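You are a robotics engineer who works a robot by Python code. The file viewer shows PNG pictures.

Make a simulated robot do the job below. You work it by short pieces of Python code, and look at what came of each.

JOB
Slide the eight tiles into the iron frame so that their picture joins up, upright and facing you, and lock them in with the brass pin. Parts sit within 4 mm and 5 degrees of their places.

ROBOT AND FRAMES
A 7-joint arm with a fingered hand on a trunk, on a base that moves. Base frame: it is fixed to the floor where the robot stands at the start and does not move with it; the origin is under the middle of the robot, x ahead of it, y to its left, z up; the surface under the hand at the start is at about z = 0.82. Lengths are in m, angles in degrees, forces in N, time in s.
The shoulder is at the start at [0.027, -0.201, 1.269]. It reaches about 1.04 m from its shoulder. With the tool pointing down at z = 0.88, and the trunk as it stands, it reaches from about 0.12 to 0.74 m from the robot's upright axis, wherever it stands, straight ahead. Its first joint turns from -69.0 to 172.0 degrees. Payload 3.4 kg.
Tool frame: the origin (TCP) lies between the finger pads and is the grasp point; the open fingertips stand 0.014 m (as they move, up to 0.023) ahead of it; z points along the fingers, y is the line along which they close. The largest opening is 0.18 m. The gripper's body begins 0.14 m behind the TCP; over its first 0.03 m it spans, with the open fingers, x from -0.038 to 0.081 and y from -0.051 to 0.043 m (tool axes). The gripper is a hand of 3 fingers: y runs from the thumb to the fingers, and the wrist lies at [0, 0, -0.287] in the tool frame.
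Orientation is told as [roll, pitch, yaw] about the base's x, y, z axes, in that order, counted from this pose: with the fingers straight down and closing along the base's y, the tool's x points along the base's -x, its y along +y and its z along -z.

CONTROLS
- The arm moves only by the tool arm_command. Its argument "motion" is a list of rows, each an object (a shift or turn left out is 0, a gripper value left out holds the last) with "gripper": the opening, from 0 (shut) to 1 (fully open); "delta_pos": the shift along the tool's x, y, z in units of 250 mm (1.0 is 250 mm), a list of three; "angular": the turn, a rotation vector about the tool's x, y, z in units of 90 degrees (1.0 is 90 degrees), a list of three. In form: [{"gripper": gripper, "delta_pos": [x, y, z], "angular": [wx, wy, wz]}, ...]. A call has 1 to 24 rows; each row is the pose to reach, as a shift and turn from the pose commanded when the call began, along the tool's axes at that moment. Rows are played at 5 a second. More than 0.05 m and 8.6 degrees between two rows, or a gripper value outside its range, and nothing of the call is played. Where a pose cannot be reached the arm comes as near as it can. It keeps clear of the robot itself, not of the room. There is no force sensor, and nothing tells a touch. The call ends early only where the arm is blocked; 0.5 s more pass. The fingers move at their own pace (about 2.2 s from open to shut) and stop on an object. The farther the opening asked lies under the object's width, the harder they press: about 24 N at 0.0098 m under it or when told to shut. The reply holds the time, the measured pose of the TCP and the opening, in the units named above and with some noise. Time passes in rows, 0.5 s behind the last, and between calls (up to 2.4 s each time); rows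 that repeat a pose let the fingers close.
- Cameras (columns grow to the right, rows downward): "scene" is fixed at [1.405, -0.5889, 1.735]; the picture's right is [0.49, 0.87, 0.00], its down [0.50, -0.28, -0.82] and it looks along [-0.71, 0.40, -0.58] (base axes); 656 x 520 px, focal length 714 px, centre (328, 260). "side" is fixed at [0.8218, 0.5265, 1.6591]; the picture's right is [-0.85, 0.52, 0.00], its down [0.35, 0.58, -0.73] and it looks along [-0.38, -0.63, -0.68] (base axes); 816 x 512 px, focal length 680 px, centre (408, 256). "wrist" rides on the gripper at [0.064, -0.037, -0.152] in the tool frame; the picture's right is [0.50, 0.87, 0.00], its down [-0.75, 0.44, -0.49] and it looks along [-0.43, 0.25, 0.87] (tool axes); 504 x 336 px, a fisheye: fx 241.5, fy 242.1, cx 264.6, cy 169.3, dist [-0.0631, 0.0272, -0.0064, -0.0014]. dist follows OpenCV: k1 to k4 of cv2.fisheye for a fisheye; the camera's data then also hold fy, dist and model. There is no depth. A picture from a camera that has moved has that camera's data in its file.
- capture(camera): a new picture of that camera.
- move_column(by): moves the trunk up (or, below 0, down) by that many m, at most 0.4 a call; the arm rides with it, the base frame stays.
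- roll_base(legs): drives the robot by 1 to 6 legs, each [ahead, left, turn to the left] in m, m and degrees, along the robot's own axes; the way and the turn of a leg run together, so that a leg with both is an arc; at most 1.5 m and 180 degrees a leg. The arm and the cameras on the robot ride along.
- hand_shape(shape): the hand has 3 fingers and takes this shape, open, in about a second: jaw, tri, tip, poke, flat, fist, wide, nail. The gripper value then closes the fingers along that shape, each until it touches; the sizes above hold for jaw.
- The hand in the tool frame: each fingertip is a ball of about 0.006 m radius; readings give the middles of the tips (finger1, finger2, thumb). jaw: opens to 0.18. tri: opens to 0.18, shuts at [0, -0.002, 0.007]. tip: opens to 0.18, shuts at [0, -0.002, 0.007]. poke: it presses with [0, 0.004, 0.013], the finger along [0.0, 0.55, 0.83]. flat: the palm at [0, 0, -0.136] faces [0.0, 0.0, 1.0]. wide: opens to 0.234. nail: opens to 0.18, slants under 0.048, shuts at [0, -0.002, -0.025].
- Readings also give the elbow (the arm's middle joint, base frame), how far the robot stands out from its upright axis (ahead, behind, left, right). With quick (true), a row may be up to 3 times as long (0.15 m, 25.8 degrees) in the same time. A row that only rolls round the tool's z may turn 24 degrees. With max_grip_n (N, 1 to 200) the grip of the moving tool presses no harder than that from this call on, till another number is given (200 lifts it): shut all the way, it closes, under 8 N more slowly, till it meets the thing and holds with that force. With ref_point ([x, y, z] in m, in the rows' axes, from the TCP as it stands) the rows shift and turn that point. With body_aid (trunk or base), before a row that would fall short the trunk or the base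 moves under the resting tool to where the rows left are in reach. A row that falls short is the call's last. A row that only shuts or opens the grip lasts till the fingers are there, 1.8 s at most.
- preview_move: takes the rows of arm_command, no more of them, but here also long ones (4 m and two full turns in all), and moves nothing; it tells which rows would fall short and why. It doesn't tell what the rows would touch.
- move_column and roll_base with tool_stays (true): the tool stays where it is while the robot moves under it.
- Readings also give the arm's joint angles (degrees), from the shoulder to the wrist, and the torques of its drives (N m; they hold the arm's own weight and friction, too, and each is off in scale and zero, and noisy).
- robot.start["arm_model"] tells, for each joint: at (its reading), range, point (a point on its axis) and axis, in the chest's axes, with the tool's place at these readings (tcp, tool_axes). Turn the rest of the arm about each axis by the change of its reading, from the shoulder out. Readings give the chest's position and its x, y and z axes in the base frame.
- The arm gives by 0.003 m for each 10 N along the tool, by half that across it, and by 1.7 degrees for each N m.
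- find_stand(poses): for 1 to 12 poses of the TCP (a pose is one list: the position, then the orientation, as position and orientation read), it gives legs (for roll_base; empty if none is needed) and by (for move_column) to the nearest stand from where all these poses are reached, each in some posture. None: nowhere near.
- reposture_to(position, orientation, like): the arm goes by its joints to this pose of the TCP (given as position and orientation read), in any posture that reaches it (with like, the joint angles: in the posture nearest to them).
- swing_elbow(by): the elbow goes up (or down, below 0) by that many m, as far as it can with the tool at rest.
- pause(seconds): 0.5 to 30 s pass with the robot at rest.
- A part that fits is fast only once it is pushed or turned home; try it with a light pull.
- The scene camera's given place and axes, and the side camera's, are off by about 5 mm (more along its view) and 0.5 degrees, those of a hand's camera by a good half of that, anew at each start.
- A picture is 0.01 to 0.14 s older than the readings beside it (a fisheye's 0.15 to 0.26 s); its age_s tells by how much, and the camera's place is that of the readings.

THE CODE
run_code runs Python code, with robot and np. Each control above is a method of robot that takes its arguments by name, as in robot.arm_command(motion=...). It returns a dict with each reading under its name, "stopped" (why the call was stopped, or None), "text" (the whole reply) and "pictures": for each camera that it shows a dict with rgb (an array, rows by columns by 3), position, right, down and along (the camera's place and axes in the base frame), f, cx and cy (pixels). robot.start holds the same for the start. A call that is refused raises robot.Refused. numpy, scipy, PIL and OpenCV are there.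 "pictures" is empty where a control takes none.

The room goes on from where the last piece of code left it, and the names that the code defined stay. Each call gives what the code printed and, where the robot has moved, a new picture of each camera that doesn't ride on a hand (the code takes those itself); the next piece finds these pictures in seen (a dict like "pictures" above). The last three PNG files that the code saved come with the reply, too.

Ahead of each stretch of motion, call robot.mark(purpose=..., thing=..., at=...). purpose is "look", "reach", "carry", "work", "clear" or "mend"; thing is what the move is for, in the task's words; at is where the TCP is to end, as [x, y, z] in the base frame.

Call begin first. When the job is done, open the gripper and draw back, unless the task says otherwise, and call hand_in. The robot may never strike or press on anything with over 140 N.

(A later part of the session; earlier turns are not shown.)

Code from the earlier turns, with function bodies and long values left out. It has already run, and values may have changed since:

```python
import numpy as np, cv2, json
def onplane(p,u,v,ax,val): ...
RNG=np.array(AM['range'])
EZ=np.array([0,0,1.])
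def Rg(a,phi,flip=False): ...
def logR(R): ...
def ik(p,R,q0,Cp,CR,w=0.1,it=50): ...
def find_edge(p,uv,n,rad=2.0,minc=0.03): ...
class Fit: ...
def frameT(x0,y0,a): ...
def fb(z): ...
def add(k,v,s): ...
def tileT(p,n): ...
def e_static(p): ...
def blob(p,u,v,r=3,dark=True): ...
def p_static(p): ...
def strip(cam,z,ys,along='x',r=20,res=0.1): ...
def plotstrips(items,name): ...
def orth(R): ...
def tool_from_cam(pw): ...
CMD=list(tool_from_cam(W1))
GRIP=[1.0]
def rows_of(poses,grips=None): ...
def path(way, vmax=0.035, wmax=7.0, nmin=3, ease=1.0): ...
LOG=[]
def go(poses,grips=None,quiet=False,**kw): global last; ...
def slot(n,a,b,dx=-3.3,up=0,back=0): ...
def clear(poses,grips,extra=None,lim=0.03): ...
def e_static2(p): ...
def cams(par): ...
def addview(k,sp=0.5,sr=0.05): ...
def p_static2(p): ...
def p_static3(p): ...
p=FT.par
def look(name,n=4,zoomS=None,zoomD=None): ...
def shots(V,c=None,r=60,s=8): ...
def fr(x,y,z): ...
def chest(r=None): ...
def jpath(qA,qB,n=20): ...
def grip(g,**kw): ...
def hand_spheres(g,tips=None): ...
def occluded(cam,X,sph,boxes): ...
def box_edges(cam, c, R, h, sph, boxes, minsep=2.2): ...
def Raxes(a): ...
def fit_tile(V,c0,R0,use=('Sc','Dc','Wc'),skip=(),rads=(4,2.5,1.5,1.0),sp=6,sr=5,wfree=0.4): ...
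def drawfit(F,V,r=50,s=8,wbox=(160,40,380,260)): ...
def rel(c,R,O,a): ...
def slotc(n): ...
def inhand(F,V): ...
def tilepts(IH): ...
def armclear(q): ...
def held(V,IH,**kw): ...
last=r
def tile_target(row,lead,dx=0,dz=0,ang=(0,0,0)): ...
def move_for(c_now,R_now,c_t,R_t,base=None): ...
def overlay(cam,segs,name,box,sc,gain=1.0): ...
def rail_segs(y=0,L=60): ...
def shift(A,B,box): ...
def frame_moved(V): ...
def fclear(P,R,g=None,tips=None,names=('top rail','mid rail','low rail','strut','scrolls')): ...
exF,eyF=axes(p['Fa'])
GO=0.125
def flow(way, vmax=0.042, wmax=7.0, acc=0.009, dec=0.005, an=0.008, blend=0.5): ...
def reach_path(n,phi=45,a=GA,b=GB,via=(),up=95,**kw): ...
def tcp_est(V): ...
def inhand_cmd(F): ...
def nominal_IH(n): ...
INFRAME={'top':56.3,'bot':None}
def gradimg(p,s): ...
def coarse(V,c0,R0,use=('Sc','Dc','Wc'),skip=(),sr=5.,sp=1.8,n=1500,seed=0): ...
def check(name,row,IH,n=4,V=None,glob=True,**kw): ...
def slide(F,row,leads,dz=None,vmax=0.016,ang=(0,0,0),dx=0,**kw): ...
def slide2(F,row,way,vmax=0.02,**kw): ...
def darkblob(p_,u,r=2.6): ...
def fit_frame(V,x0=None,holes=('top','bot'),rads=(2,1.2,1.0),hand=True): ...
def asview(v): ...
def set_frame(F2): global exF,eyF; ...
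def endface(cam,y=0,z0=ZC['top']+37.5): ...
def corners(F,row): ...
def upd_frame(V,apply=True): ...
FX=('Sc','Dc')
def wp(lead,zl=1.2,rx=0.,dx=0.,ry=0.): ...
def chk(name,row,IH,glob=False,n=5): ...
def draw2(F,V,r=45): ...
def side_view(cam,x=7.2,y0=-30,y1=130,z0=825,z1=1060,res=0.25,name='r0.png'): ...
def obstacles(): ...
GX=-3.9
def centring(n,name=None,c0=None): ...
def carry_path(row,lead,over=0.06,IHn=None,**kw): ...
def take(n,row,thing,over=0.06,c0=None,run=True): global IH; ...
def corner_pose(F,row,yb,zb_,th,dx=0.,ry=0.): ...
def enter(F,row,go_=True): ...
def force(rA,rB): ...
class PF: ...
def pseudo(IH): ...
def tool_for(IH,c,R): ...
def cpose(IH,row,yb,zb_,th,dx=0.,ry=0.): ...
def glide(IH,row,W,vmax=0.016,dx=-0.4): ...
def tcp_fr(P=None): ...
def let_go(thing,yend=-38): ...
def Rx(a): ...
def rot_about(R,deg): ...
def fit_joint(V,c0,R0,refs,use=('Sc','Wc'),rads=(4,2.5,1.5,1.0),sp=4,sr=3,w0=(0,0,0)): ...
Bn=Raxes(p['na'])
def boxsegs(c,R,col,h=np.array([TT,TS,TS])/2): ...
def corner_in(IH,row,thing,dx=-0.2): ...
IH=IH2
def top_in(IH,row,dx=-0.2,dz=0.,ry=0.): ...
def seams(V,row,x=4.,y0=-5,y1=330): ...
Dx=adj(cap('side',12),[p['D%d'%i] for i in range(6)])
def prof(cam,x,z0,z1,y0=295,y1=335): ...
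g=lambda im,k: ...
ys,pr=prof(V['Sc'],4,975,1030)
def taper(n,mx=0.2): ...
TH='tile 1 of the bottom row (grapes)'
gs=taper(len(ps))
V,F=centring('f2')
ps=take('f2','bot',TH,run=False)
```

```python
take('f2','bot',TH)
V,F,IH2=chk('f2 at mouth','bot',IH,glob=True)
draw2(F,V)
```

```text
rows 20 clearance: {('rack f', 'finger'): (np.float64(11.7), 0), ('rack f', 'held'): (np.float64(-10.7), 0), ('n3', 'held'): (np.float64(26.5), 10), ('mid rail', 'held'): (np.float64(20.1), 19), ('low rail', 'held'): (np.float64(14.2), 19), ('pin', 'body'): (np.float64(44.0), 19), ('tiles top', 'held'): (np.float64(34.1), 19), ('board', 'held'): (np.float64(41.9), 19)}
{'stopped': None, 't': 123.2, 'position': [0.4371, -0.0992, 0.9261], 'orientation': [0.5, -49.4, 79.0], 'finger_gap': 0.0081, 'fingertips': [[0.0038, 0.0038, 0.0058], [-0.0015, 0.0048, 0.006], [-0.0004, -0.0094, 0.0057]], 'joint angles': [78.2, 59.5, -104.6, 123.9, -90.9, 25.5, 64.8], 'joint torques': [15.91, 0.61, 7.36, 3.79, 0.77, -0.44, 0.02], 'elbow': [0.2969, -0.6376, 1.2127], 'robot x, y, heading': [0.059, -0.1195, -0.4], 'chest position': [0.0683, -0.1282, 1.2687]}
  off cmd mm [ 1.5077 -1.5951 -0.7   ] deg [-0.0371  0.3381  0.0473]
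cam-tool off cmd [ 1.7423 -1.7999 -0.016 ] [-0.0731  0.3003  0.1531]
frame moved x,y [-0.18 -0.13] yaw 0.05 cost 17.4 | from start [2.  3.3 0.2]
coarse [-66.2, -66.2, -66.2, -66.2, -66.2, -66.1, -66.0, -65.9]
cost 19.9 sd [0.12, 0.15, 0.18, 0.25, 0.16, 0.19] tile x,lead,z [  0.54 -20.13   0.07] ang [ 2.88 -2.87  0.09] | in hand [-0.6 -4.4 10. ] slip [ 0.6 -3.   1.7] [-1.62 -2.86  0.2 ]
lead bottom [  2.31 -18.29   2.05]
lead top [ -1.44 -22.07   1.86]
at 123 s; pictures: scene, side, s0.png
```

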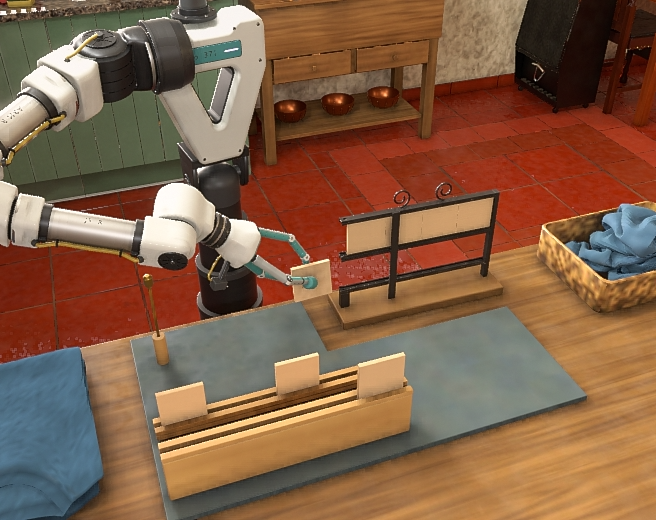

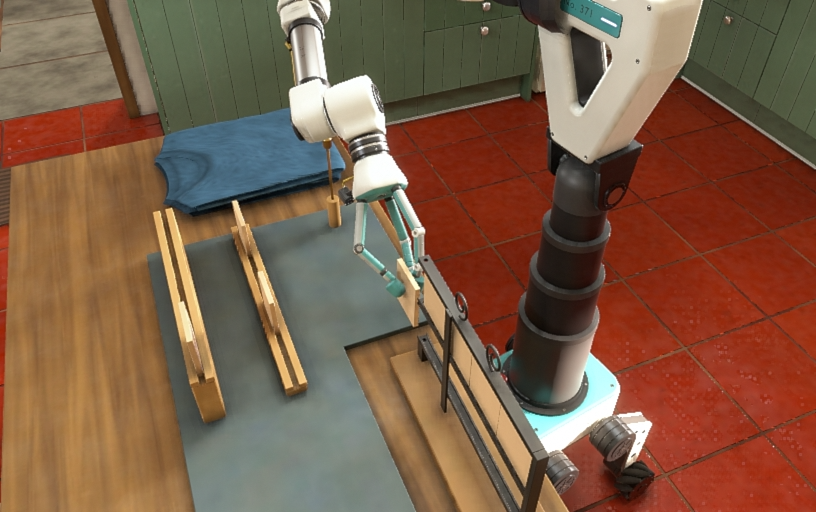

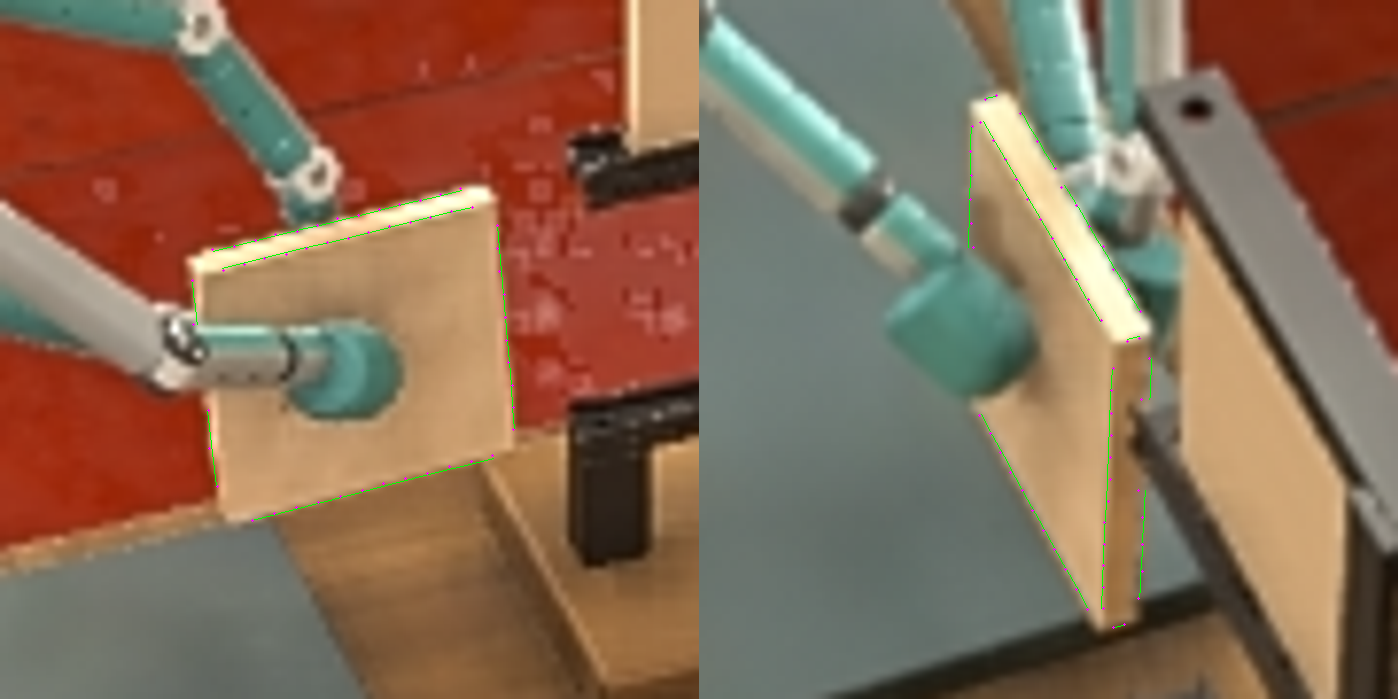

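```python
IH=IH2;IH0=IH2
def corner_in(IH,row,thing,dx=-0.2,zend=0.2):
    W=[(-7,2.2,4.8,0),(2.0,1.8,4.8,0),(3.6,zend,4.6,0)]
    ps=flow([(*cpose(IH,row,y,z,th,dx=dx,ry=ry),0.003) for y,z,th,ry in W],vmax=0.007,wmax=2,acc=0.004,dec=0.002,an=0.004)
    robot.mark(purpose='work',thing=thing,at=[float(x) for x in cpose(IH,row,86,0,0)[0]])
    go(ps,0.0)
corner_in(IH,'bot',TH,zend=-0.6)
V,F,IH2=chk('f2 corner in','bot',IH)
draw2(F,V)
```

```text
{'stopped': None, 't': 125.0, 'position': [0.4402, -0.0782, 0.9232], 'orientation': [4.2, -51.1, 76.2], 'finger_gap': 0.0081, 'fingertips': [[0.0038, 0.0038, 0.0058], [-0.0015, 0.0048, 0.006], [-0.0004, -0.0094, 0.0057]], 'joint angles': [77.6, 56.2, -105.6, 121.3, -87.3, 22.8, 63.2], 'joint torques': [17.14, 1.33, 7.45, 4.05, 0.72, -0.36, 0.05], 'elbow': [0.3146, -0.625, 1.2018], 'robot x, y, heading': [0.059, -0.1195, -0.4], 'chest position': [0.0684, -0.1281, 1.2681]}
  off cmd mm [ 1.2125 -0.9797  0.2235] deg [-0.0843 -0.2182  0.0744]
cam-tool off cmd [ 2.3539  0.7001 -1.3729] [-0.0181 -0.2223 -0.0523]
frame moved x,y [-0.19 -0.12] yaw 0.05 cost 20.5 | from start [2.  3.3 0.2]
cost 20.4 sd [0.11, 0.18, 0.2, 0.39, 0.17, 0.2] tile x,lead,z [ 0.5   2.68 -3.58] ang [ 6.46 -0.68 -0.09] | in hand [-1.9 -5.1 11.5] slip [ 0.7  2.  -0.1] [ 1.86 -0.69 -0.06]
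lead bottom [0.99 6.66 0.87]
lead top [ 0.09 -1.77  0.39]
at 125 s; pictures: scene, side, s0.png
```

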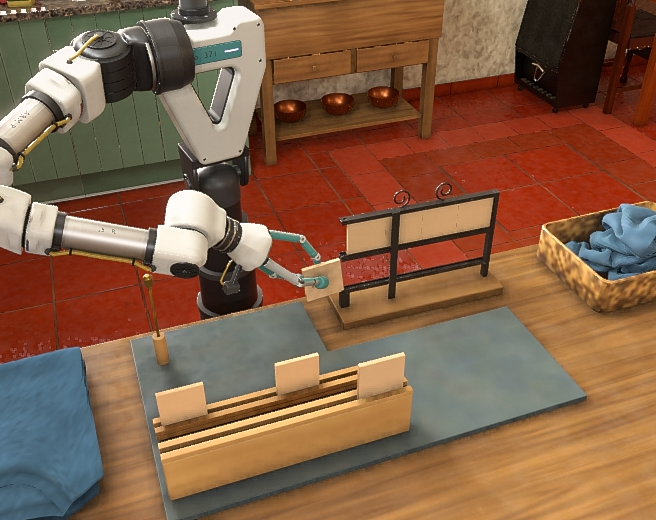

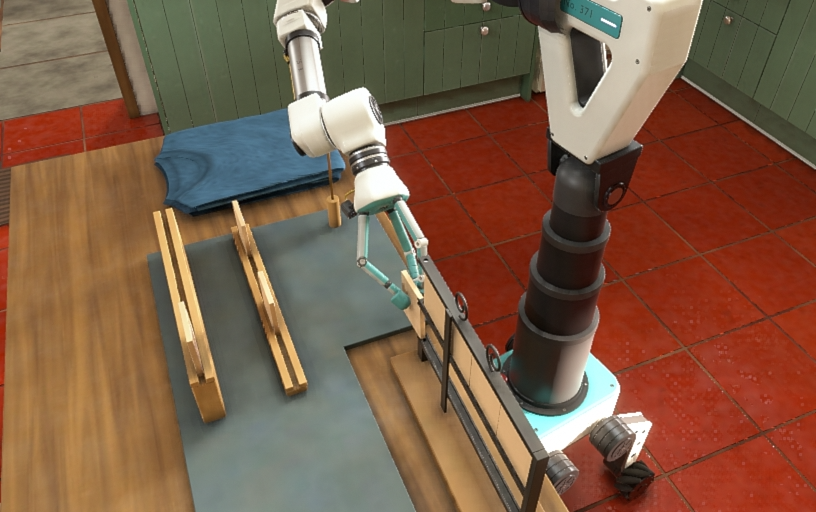

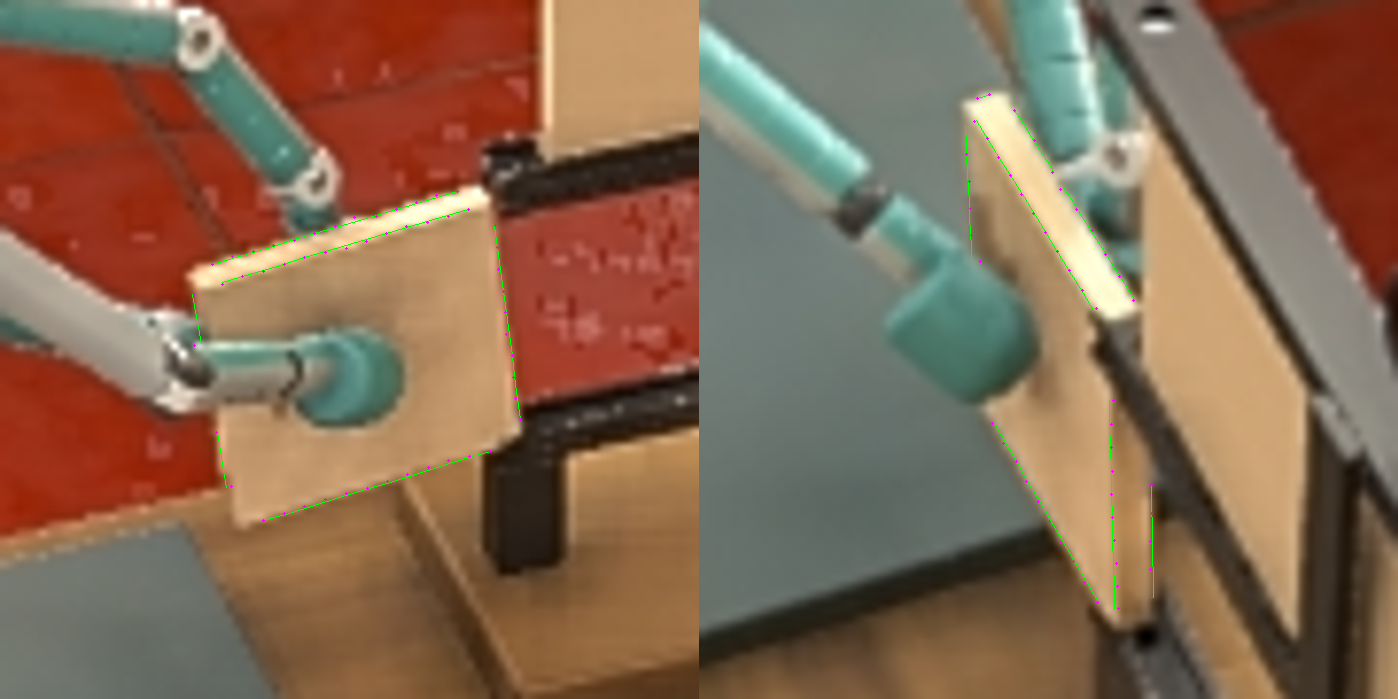

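```python
W=[(6.6,0.5,5.9),(7.0,0.3,5.3),(8.5,0.3,4.7),(10.0,0.4,4.3),(11.5,0.4,4.0)]
go([cpose(IH2,'bot',y,z,th,dx=-0.2,ry=-0.3) for y,z,th in W],0.0)
IH1=IH2
V,F,IH2=chk('f2 both in','bot',IH1)
draw2(F,V)
```

```text
{'stopped': None, 't': 126.9, 'position': [0.4403, -0.0706, 0.9245], 'orientation': [5.1, -48.8, 75.3], 'finger_gap': 0.0081, 'fingertips': [[0.0038, 0.0038, 0.0058], [-0.0019, 0.0041, 0.0061], [-0.0004, -0.0094, 0.0057]], 'joint angles': [80.0, 53.8, -105.6, 121.5, -90.9, 25.7, 70.4], 'joint torques': [17.31, -0.51, 7.43, 4.11, 0.83, -0.42, 0.0], 'elbow': [0.329, -0.6152, 1.2102], 'robot x, y, heading': [0.059, -0.1195, -0.4], 'chest position': [0.0685, -0.1281, 1.2681]}
  off cmd mm [ 0.7265  0.0648 -0.2148] deg [ 0.1727  0.0778 -0.2315]
cam-tool off cmd [0.3944 0.2739 2.3583] [ 0.2667  0.1421 -0.1121]
frame moved x,y [-0.2  -0.08] yaw 0.05 cost 35.0 | from start [2.  3.4 0.2]
cost 17.6 sd [0.11, 0.16, 0.19, 0.37, 0.17, 0.2] tile x,lead,z [-2.1   8.97 -1.94] ang [ 3.69 -0.17 -0.88] | in hand [-2.1 -3.2 11.3] slip [-1.9 -0.   0.4] [-0.32  0.1  -0.89]
lead bottom [-1.4  11.3   0.55]
lead top [-1.65  6.48  0.4 ]
at 127 s; pictures: scene, side, s0.png
```

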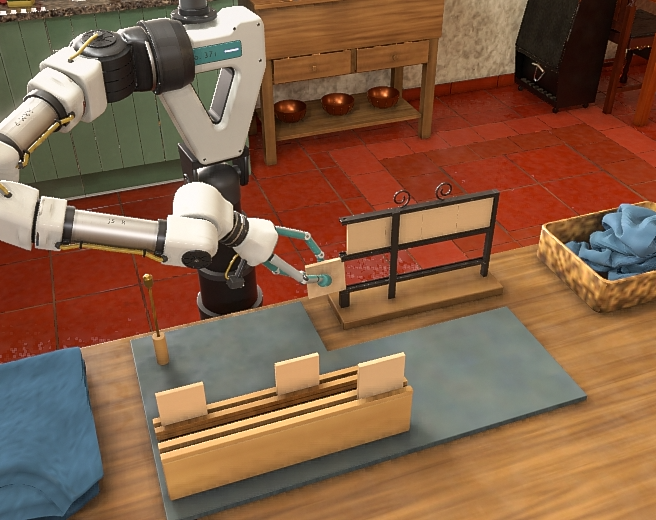

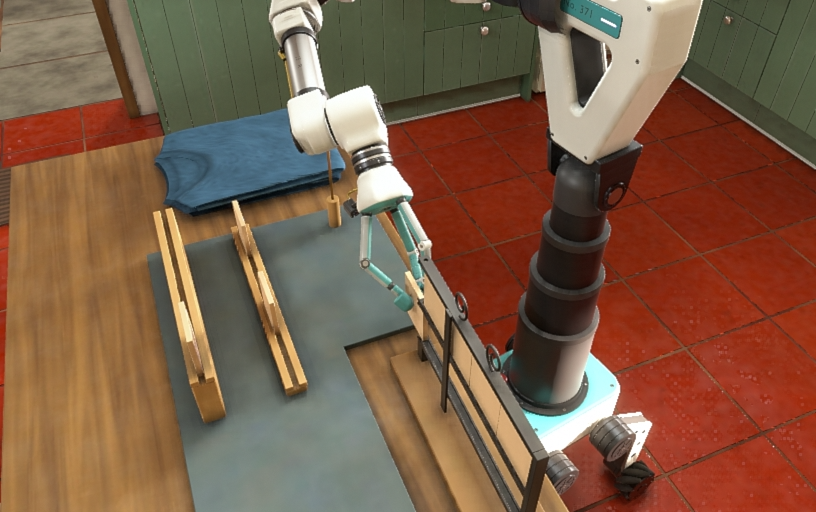

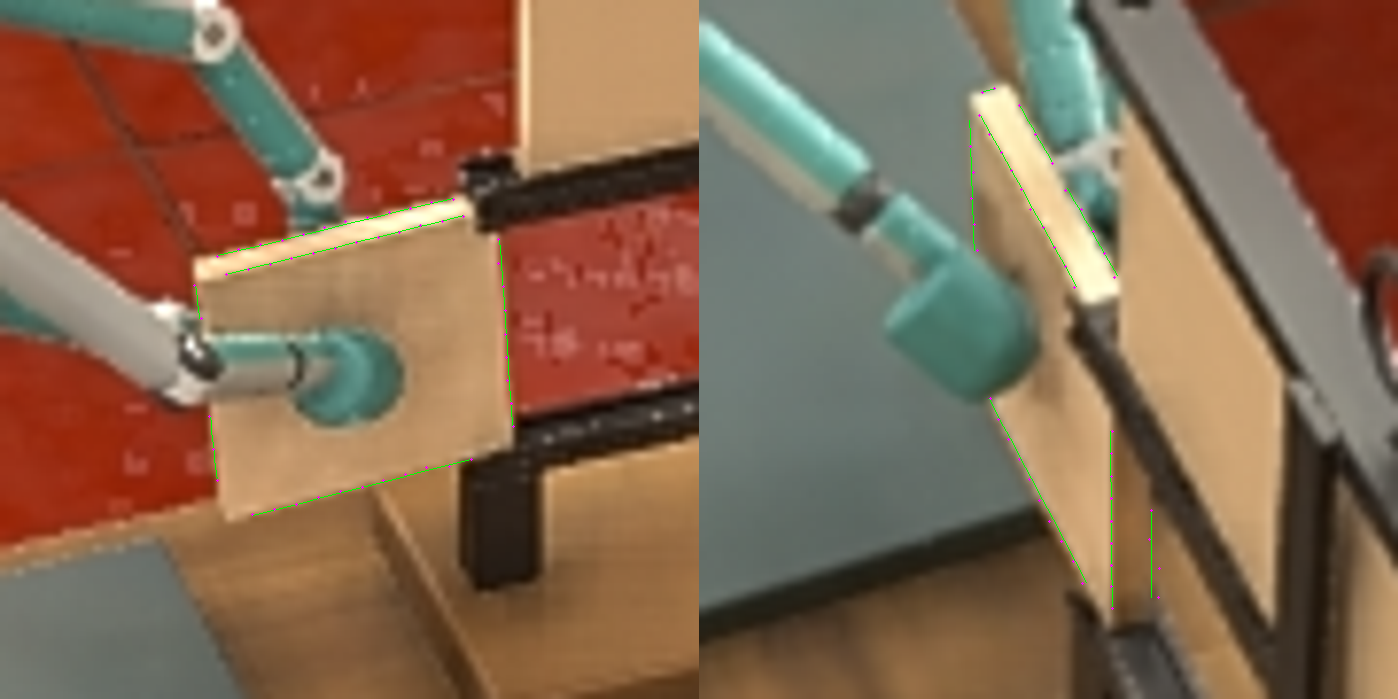

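```python
IH=((IH1[0]+IH2[0])/2,IH0[1])
ps=glide(IH,'bot',[(15,0.1,1.5,-0.3),(23,0.2,0.3,-0.8),(34,0.3,-0.3,-1.5),(48,0.3,-0.3,-1.8),(88,0.3,-0.3,-1.8)],dx=-0.5)
print([ (Raxes(p['Fa']).T@(q[0]-CMD[0])*1e3).round(1) for q in ps], np.degrees(logR(Raxes(p['Fa']).T@ps[-1][1]@Rg(p['Fa'],45,True).T@Raxes(p['Fa']))))
clear(ps,0.0,lim=0.05)
# same check for what worked in the top row, for comparison
cm=list(CMD);CMD[0],CMD[1]=LOG[-8][0],LOG[-8][1];print(tcp_fr());clear([tuple(CMD)],0.0,lim=0.05);CMD[0],CMD[1]=cm
```

```text
[array([0.3, 2.8, 0.7]), array([0.5, 9. , 1.8]), array([ 0.5, 19.8,  2.6]), array([ 0.4, 34.3,  2.9]), array([ 0.4, 49.1,  2.9]), array([ 0.4, 63.8,  2.9]), array([ 0.4, 74.7,  2.9]), array([ 0.4, 79.5,  2.9])] [ 1.3192  1.0591 -0.1865]
rows 8 clearance: {('mid rail', 'finger'): (np.float64(0.2), 4), ('low rail', 'finger'): (np.float64(19.5), 7), ('tiles top', 'finger'): (np.float64(7.4), 7), ('top rail', 'finger'): (np.float64(11.6), 7), ('top rail', 'body'): (np.float64(28.3), 7), ('strut', 'finger'): (np.float64(38.1), 7), ('tiles top', 'body'): (np.float64(42.1), 7)}
[  -7.2016   43.085  1008.6543]
rows 1 clearance: {('top rail', 'finger'): (np.float64(3.8), 0), ('mid rail', 'finger'): (np.float64(19.4), 0), ('scrolls', 'finger'): (np.float64(41.8), 0), ('strut', 'finger'): (np.float64(37.4), 0), ('tiles top', 'finger'): (np.float64(-8.3), 0)}
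at 127 s; pictures: none, as the robot has not moved
```

```python
ps=glide(IH,'bot',[(15,0.1,1.5,-0.5),(23,0.2,0.3,-1.4),(34,0.3,-0.3,-2.5),(46,0.3,-0.3,-3.1),(88,0.3,-0.3,-3.1)],dx=-0.8)
clear(ps,0.0,lim=0.03)
go(ps,0.0)
V=look('f2 in',4);upd_frame(V);side_view(V['Sc'],x=4,y1=340,z0=860,res=0.3)
```

```text
rows 8 clearance: {('mid rail', 'finger'): (np.float64(1.3), 4), ('tiles top', 'finger'): (np.float64(8.6), 5), ('low rail', 'finger'): (np.float64(19.2), 5), ('top rail', 'finger'): (np.float64(14.1), 7), ('top rail', 'body'): (np.float64(28.3), 7)}
{'stopped': None, 't': 128.9, 'position': [0.4555, 0.009, 0.9274], 'orientation': [0.0, -46.4, 79.3], 'finger_gap': 0.0085, 'fingertips': [[0.0038, 0.0038, 0.0058], [-0.0019, 0.0041, 0.0061], [-0.0004, -0.0094, 0.0057]], 'joint angles': [82.3, 38.6, -102.0, 118.3, -108.6, 32.0, 94.8], 'joint torques': [18.96, -1.07, 7.95, 3.55, 0.75, -0.37, 0.02], 'elbow': [0.3971, -0.5365, 1.21], 'robot x, y, heading': [0.059, -0.1195, -0.4], 'chest position': [0.0683, -0.127, 1.2687]}
  off cmd mm [ 1.2738  1.5257 -0.0487] deg [0.1217 0.22   0.1384]
cam-tool off cmd [ 1.215   0.9506 -0.1335] [0.1501 0.309  0.1539]
frame moved x,y [-0.12 -0.21] yaw 0.03 cost 20.0 | from start [2.  3.2 0.2]
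at 129 s; pictures: scene, side, r0.png
```

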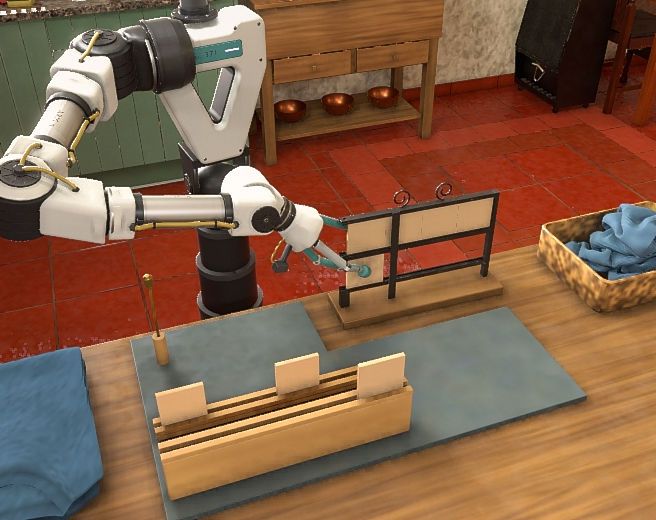

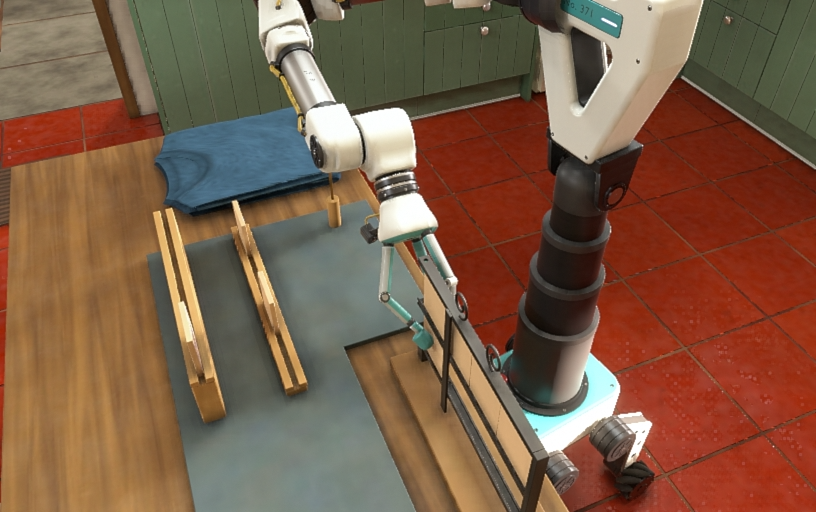

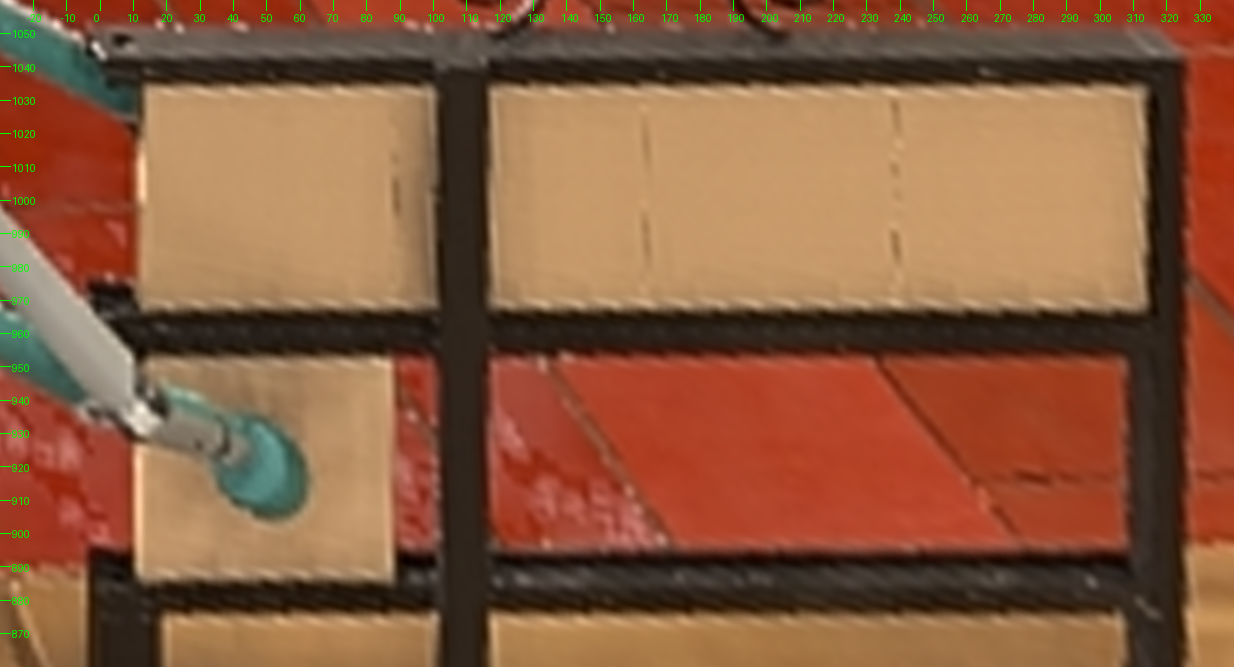

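```python
let_go(TH)
INFRAME['bot']=88.0
V=look('f2 left',3);upd_frame(V)
print(RNG.round(0).tolist())
def centre_grip(n,phi,d=13.5): 
    f=np.radians(phi);return 37.5-d*np.sin(f),37.5-d*np.cos(f)
Cp,CR=chest()
q=np.array(last['joint angles'])
for n,phi in (('n1',-40),('n1',-45),('n1',50),('n1',45),('n2',-45),('n2',50)):
    a,b=centre_grip(n,phi);qq,e=ik(slot(n,a,b,GX),Rg(p['na'],phi,True),q if phi>0 else [95.5,13.6,-120.2,71.2,-92.9,100.3,66.7],Cp,CR);print(n,phi,qq.round(0),round(e,5))
a,b=centre_grip('n1',-45)
ps=reach_path('n1',-45,a,b,via=[(CMD[0]-eyF*0.03+exF*0.025+EZ*0.03,CMD[1],(0.02,0.08))],up=85);gs=taper(len(ps));clear(ps,gs,lim=0.05)
print(robot.preview_move(motion=rows_of(ps[:24],None))['text'][:300])
```

```text
{'stopped': None, 't': 132.4, 'position': [0.4401, -0.0708, 0.9273], 'orientation': [-0.1, -46.4, 79.4], 'finger_gap': 0.0224, 'fingertips': [[0.0148, 0.0091, 0.0062], [-0.0154, 0.0082, 0.0065], [-0.0003, -0.0175, 0.0075]], 'joint angles': [83.4, 52.3, -105.9, 123.9, -100.4, 28.7, 80.7], 'joint torques': [16.69, 0.28, 7.52, 3.05, 0.66, -0.22, 0.05], 'elbow': [0.3415, -0.6089, 1.2226], 'robot x, y, heading': [0.059, -0.1195, -0.4], 'chest position': [0.0688, -0.1265, 1.2686]}
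  off cmd mm [ 0.5117 -0.5629 -0.1487] deg [0.1089 0.1522 0.1661]
cam-tool off cmd [ 0.3215 -1.339   1.6777] [ 0.1293  0.0719 -0.0003]
frame moved x,y [-0.03 -0.14] yaw 0.01 cost 59.0 | from start [2.1 3.3 0.2]
[[-66.0, 170.0], [-23.0, 147.0], [-147.0, 147.0], [2.0, 144.0], [-164.0, 164.0], [-115.0, 115.0], [-172.0, 172.0]]
n1 -40 [  98.   27. -122.   81.  -98.   98.   63.] 0.0
n1 -45 [  97.   23. -124.   78.  -98.  100.   63.] 0.0
n1 50 [ 57.  72. -82.  78. -39.  62. -12.] 0.0
n1 45 [ 60.  72. -83.  81. -45.  61.  -6.] 0.0
n2 -45 [  94.   10. -122.   67.  -94.  103.   64.] 0.0
n2 50 [ 58.  66. -81.  85. -45.  53.  -1.] 0.0
rows 24 clearance: {('mid rail', 'finger'): (np.float64(13.3), 0), ('low rail', 'finger'): (np.float64(45.6), 0), ('tiles top', 'finger'): (np.float64(30.2), 0), ('tiles bot', 'finger'): (np.float64(25.6), 0), ('n1', 'finger'): (np.float64(2.9), 23), ('rack n', 'finger'): (np.float64(6.3), 23), ('rack f', 'finger'): (np.float64(40.3), 23), ('table', 'finger'): (np.float64(29.6), 23), ('n3', 'finger'): (np.float64(44.7), 23), ('n3', 'body'): (np.float64(43.9), 23)}
every row is in reach
fingertips at the last pose, as now bent (base frame): [[0.575, -0.41, 0.899], [0.579, -0.389, 0.878], [0.604, -0.404, 0.889]]
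at 132 s; pictures: scene, side
```

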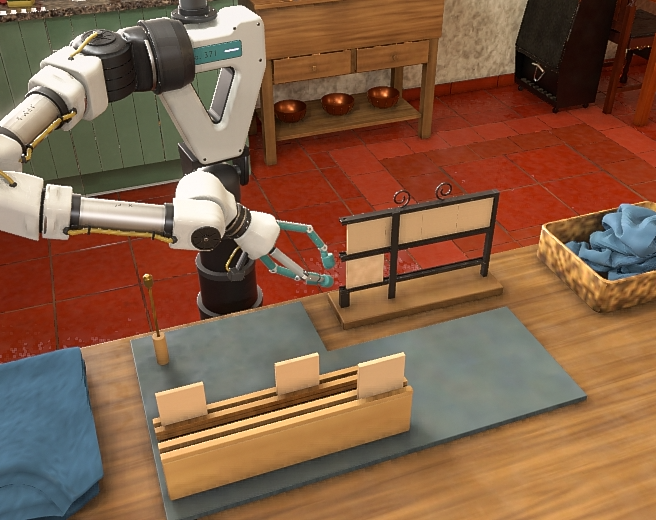

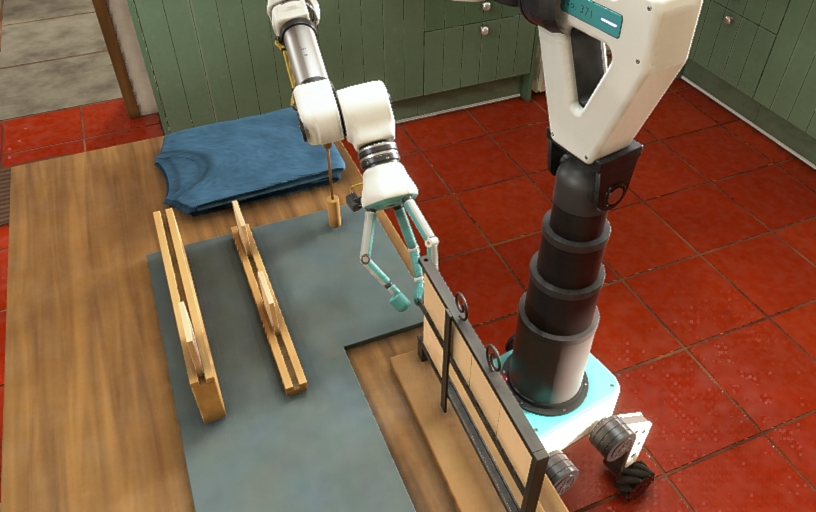

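```python
TH='tile 2 of the bottom row (barrel, left half)'
robot.mark(purpose='reach',thing=TH,at=[float(x) for x in ps[-1][0]])
go(ps,gs)
V,F=centring('n1')
drawfit(F,V,wbox=(120,20,420,320))
```

```text
{'stopped': None, 't': 138.2, 'position': [0.5861, -0.3965, 0.892], 'orientation': [-0.2, 45.0, 80.6], 'finger_gap': 0.0217, 'fingertips': [[0.0159, 0.0089, 0.0069], [-0.0157, 0.0094, 0.0079], [0.0001, -0.0174, 0.0065]], 'joint angles': [100.4, 20.8, -129.0, 79.3, -94.1, 97.5, 64.9], 'joint torques': [26.34, -1.14, 6.37, -1.75, 0.29, 0.77, -0.02], 'elbow': [0.4506, -0.4365, 1.3029], 'robot x, y, heading': [0.059, -0.1195, -0.4], 'chest position': [0.07, -0.1258, 1.2655]}
  off cmd mm [-0.5089 -0.0315 -1.3914] deg [-0.0229 -0.1396 -0.0022]
cam-tool off cmd [-1.328  -0.2348  0.5521] [ 0.0461 -0.0949 -0.0463]
cost 25 tile vs slot (array([-0.7193, -0.0917, -0.2951]), array([-0.3881,  1.1351,  0.2784]))
TCP-tile centre: cmd [-3.2  9.6  9.8] reading [-3.7  9.5  8.4] cam [-4.5  9.2 10.4] vision [-4.6  8.7 11.1]
at 138 s; pictures: scene, side, s0.png, w0.png
```

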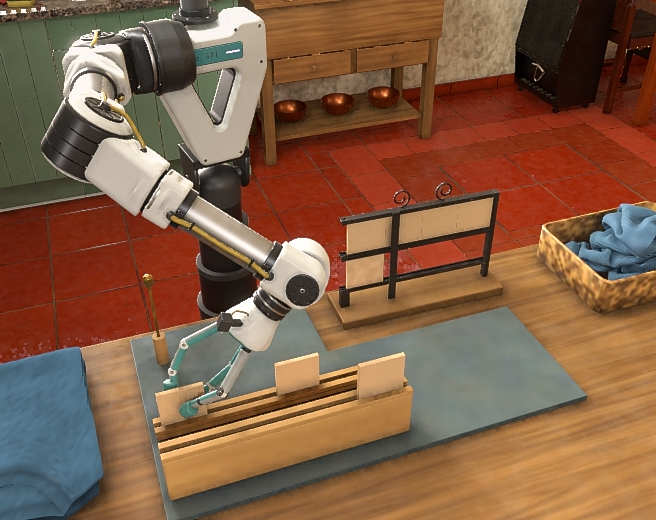

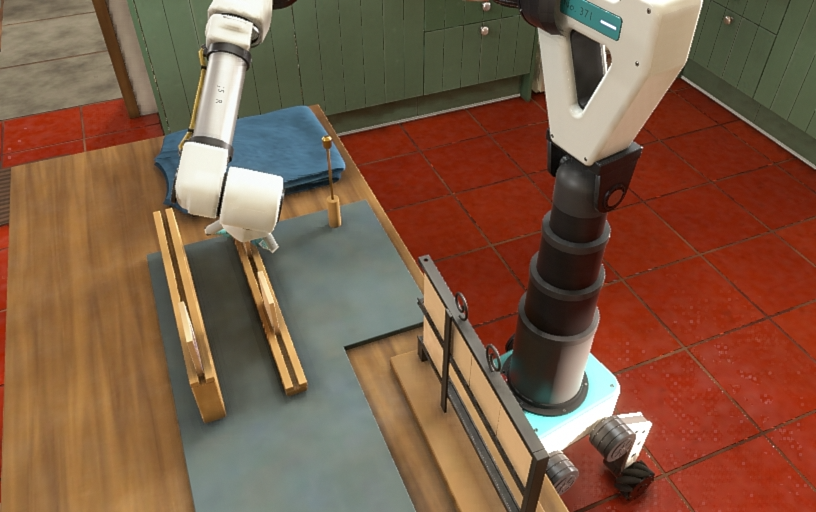

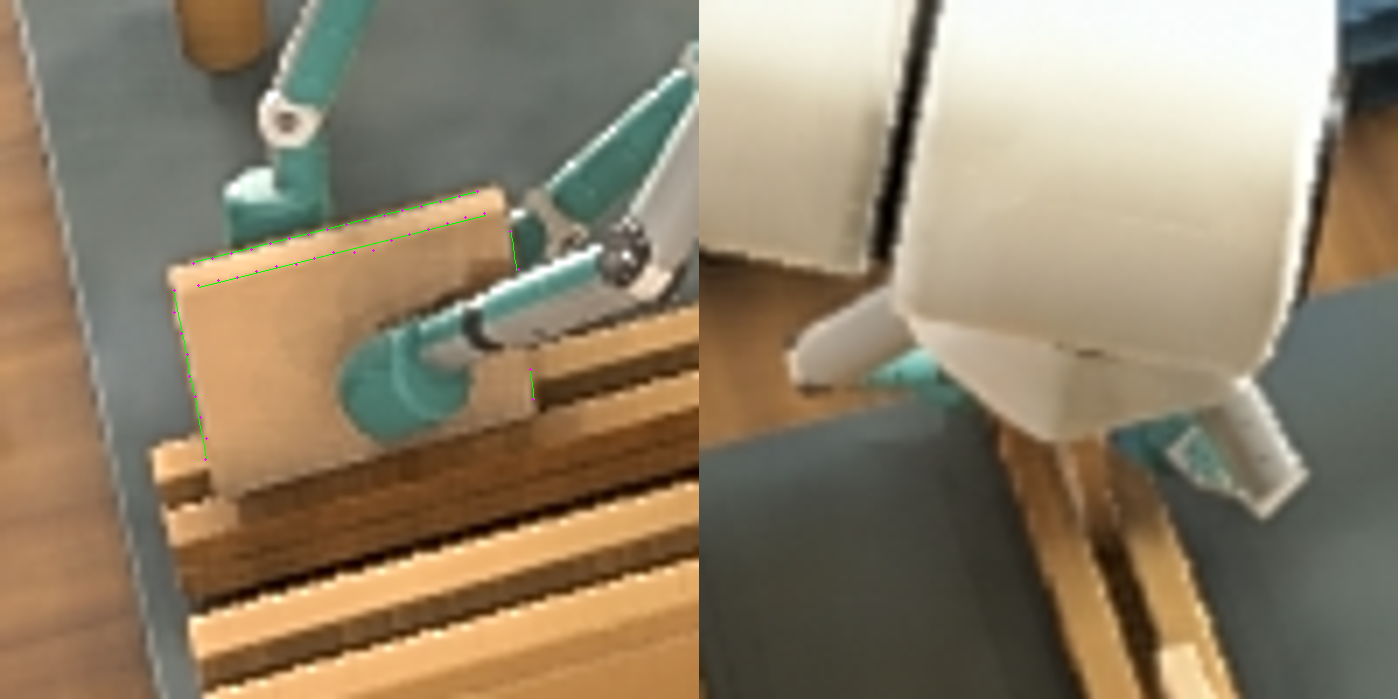

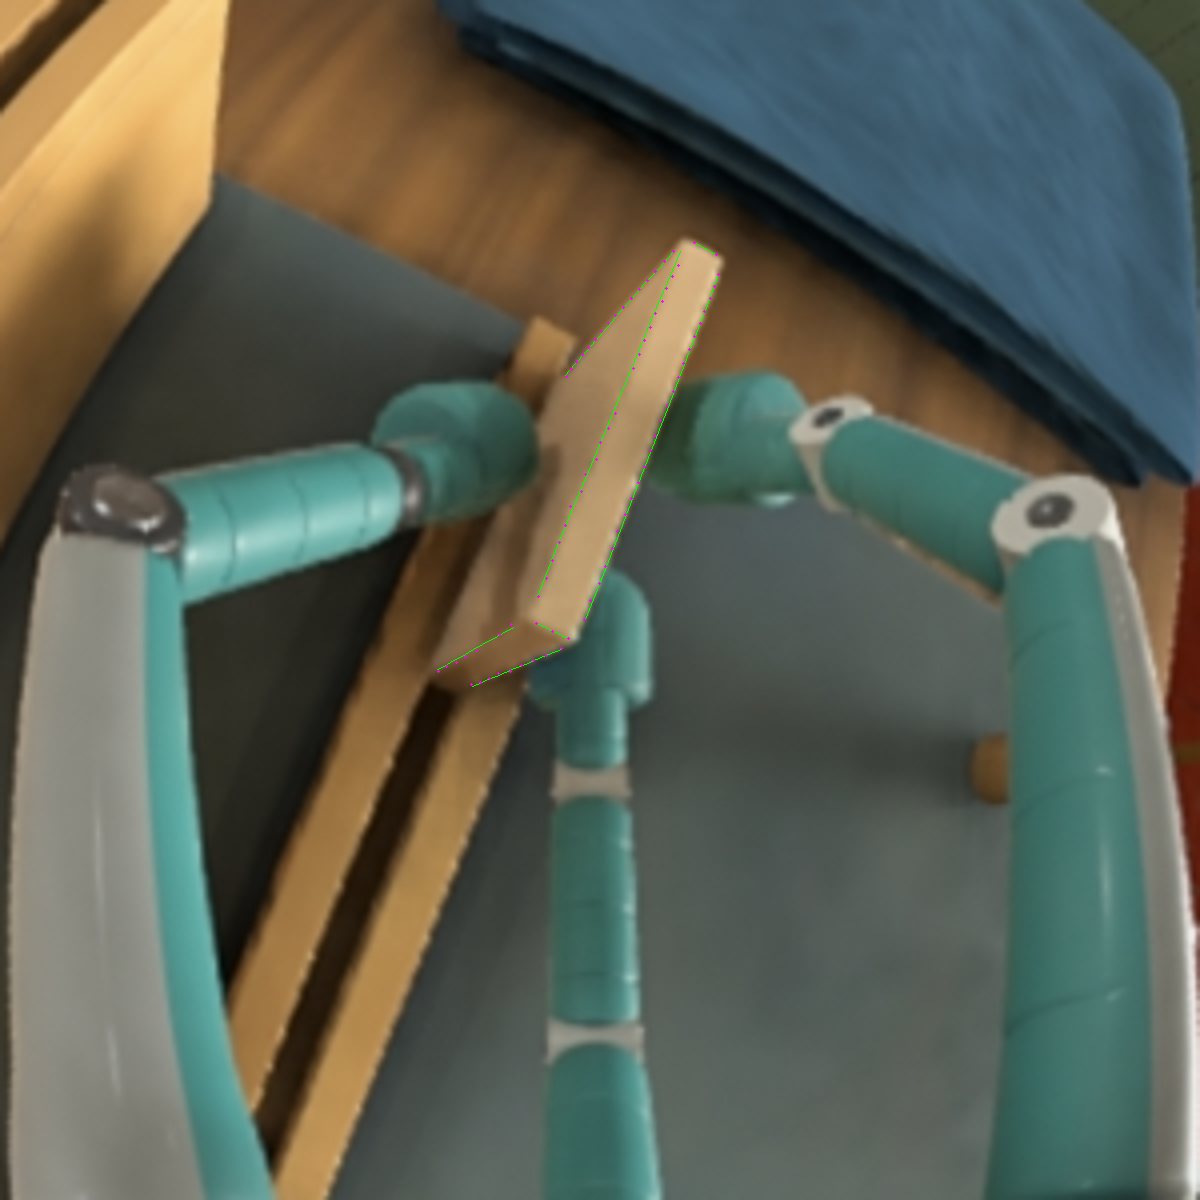

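```python
c0=slotc('n1');IH=(CMD[1].T@(c0-CMD[0]),CMD[1].T@Bn)
def tp(h,al): return tool_for(IH,c0+EZ*h*1e-3,Bn@Rx(al))
print(np.degrees(logR(tp(0,90)[1]@Rg(p['na'],45,True).T)))
ps=flow([(*tp(24,0),(0.012,0.03)),(*tp(42,22),0.08),(*tp(42,68),0.08),(*tp(27,88),(0.03,0.008)),tp(18,90)],dec=0.004)
g=GRIP[0];GRIP[0]=0;clear(ps[2:] ,0.0,extra=tilepts(IH),lim=0.04);GRIP[0]=g
print([round(float(((q[0]+tilepts(IH)@q[1].T)[:,2].min()*1e3-857.1)),1) for q in ps])
grip(0.0,quiet=True)
robot.mark(purpose='carry',thing=TH+', first quarter turn, stood in the rack for a new grip',at=[float(x) for x in tp(0,90)[0]])
go([tuple(CMD)]*2+ps,0.0)
IH=(IH[0],IH[1]@Rx(-90))
V=look('n1 turned',4);c,R=coarse(V,CMD[0]+CMD[1]@IH[0],CMD[1]@IH[1],use=FX);F=fit_tile(V,c,R,use=FX,rads=(2,1.3,1.0))
print(round(F.cost,1),rel(F.c,F.R,c0,p['na']),{k:round(float(F.sd[k]),2) for k in ('x','y','z','rx','ry','rz')});draw2(F,V)
```

```text
[-0.  0.  0.]
rows 19 clearance: {('rack n', 'finger'): (np.float64(21.7), 0), ('rack n', 'held'): (np.float64(-2.8), 0), ('table', 'held'): (np.float64(20.5), 0)}
[-4.3, 7.9, 13.1, 14.5, 16.0, 17.0, 16.9, 15.9, 14.9, 14.7, 15.5, 16.7, 17.3, 17.4, 16.9, 16.0, 15.4, 14.4, 12.6, 9.3, 7.2]
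{'stopped': None, 't': 144.8, 'position': [0.5831, -0.4156, 0.9108], 'orientation': [0.0, -45.0, 80.7], 'finger_gap': 0.0071, 'fingertips': [[0.0041, 0.0047, 0.0067], [-0.003, 0.0032, 0.0069], [0.0001, -0.0093, 0.0054]], 'joint angles': [79.3, 73.8, -105.3, 84.3, -39.2, 57.1, -6.9], 'joint torques': [15.66, 2.94, 8.62, 0.5, 1.02, 0.2, -0.02], 'elbow': [0.2134, -0.6821, 1.2346], 'robot x, y, heading': [0.059, -0.1195, -0.4], 'chest position': [0.0681, -0.1294, 1.2701]}
  off cmd mm [-0.438  -0.2883 -0.5914] deg [-0.      0.     -0.0437]
cam-tool off cmd [-0.0732 -0.0551  0.9314] [ 0.0235 -0.0779 -0.0478]
coarse [-39.1, -39.0, -39.0, -39.0, -39.0, -39.0, -39.0, -39.0]
35.6 (array([-0.069 ,  1.0052, 21.464 ]), array([-0.2109, -3.3213, -0.8335])) {'x': 0.11, 'y': 0.13, 'z': 0.17, 'rx': 0.24, 'ry': 0.17, 'rz': 0.2}
at 145 s; pictures: scene, side, s0.png
```

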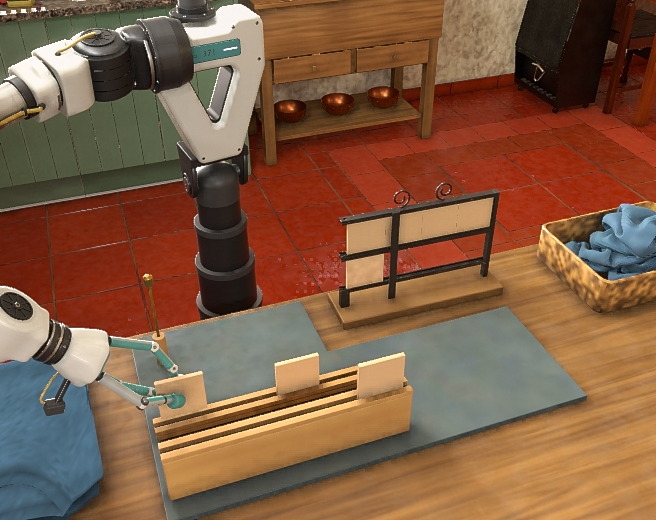

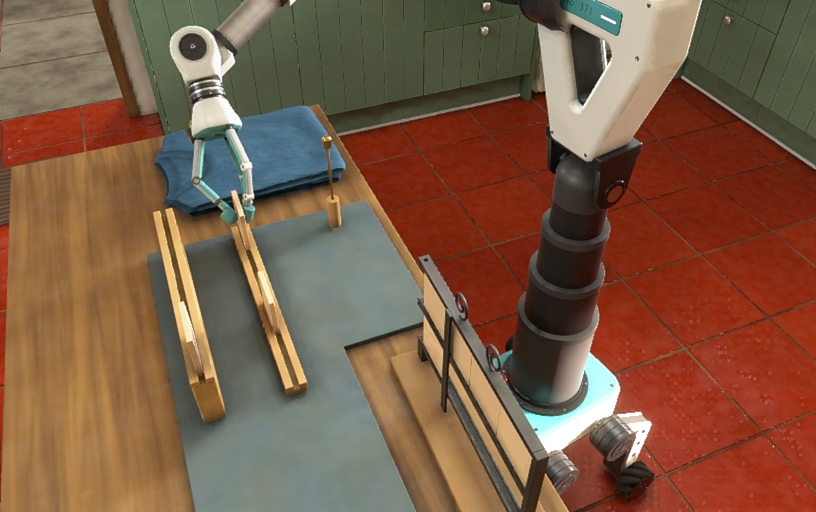

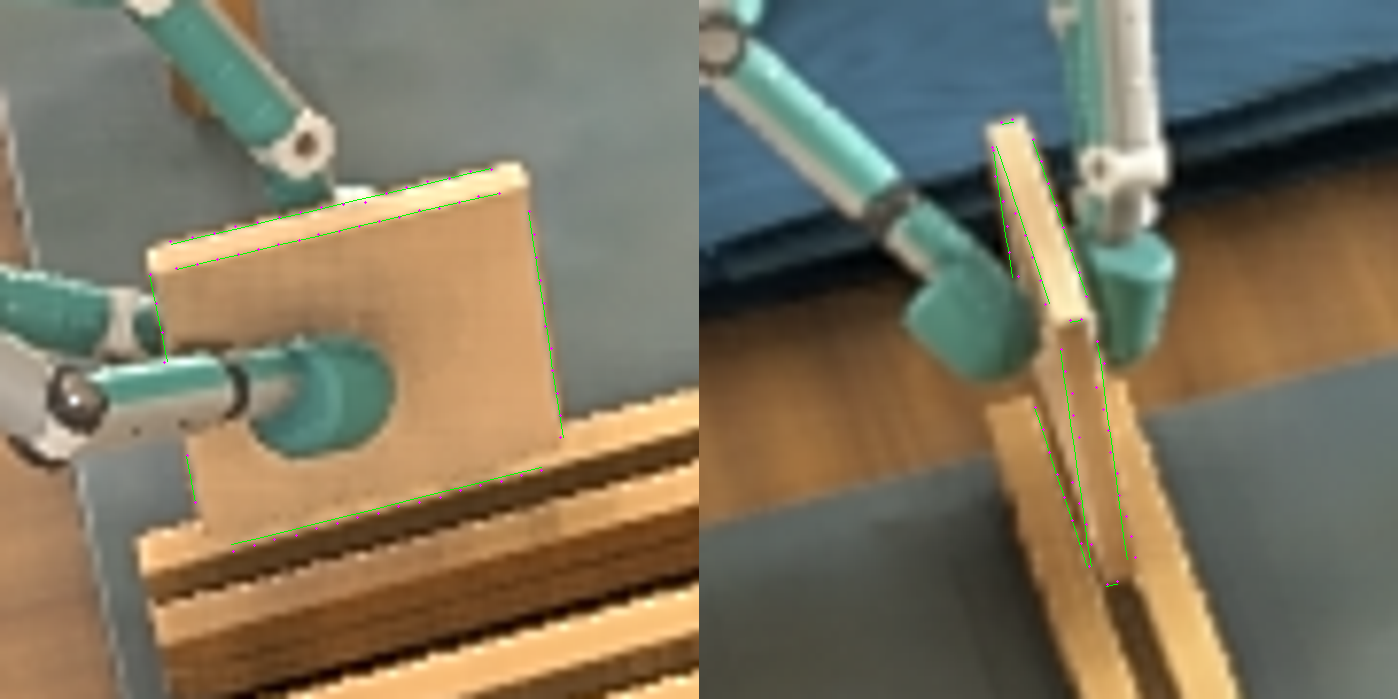

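```python
IHs=inhand_cmd(F);cs=c0+Bn[:,1]*0.001
Pe,Re=tool_for(IHs,cs+EZ*0.0135,Bn)
go(flow([(Pe,Re)],vmax=0.01,wmax=1.5),0.0)
V=look('n1 over groove',5);F=fit_tile(V,cs+EZ*0.0135,Bn,use=FX,rads=(2,1.3,1.0))
print(round(F.cost,1),rel(F.c,F.R,c0,p['na']),{k:round(float(F.sd[k]),2) for k in ('x','y','z','rx','ry','rz')});draw2(F,V)
J=fit_joint(V,F.c,F.R,['n3'],use=('Sc','Dc','Wc'),rads=(3,2,1.5,1));print(round(J.cost,1),rel(J.c,J.R,c0,p['na']));J.draw('Wc','w0.png',(150,0,400,250),4)
```

```text
{'stopped': None, 't': 146.1, 'position': [0.5839, -0.4171, 0.9033], 'orientation': [4.8, -45.4, 78.2], 'finger_gap': 0.0071, 'fingertips': [[0.0041, 0.0047, 0.0067], [-0.003, 0.0032, 0.0069], [0.0001, -0.0093, 0.0054]], 'joint angles': [78.6, 71.2, -105.7, 80.3, -37.5, 60.7, -7.2], 'joint torques': [16.59, 2.69, 8.6, -0.01, 1.05, 0.42, 0.02], 'elbow': [0.2356, -0.6772, 1.2287], 'robot x, y, heading': [0.059, -0.1195, -0.4], 'chest position': [0.0684, -0.1296, 1.2701]}
  off cmd mm [-0.1982 -1.616  -0.2958] deg [0.2691 0.0095 0.022 ]
cam-tool off cmd [ 0.2442 -0.9965 -0.5182] [ 0.2309 -0.0165 -0.0376]
22.1 (array([-0.7435,  1.3006, 13.4423]), array([ 0.2652,  2.2389, -0.2821])) {'x': 0.12, 'y': 0.15, 'z': 0.18, 'rx': 0.28, 'ry': 0.18, 'rz': 0.24}
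83.2 (array([-0.5223,  1.2462, 13.6643]), array([ 0.3157,  2.4348, -0.1158]))
at 146 s; pictures: scene, side, s0.png, w0.png
```

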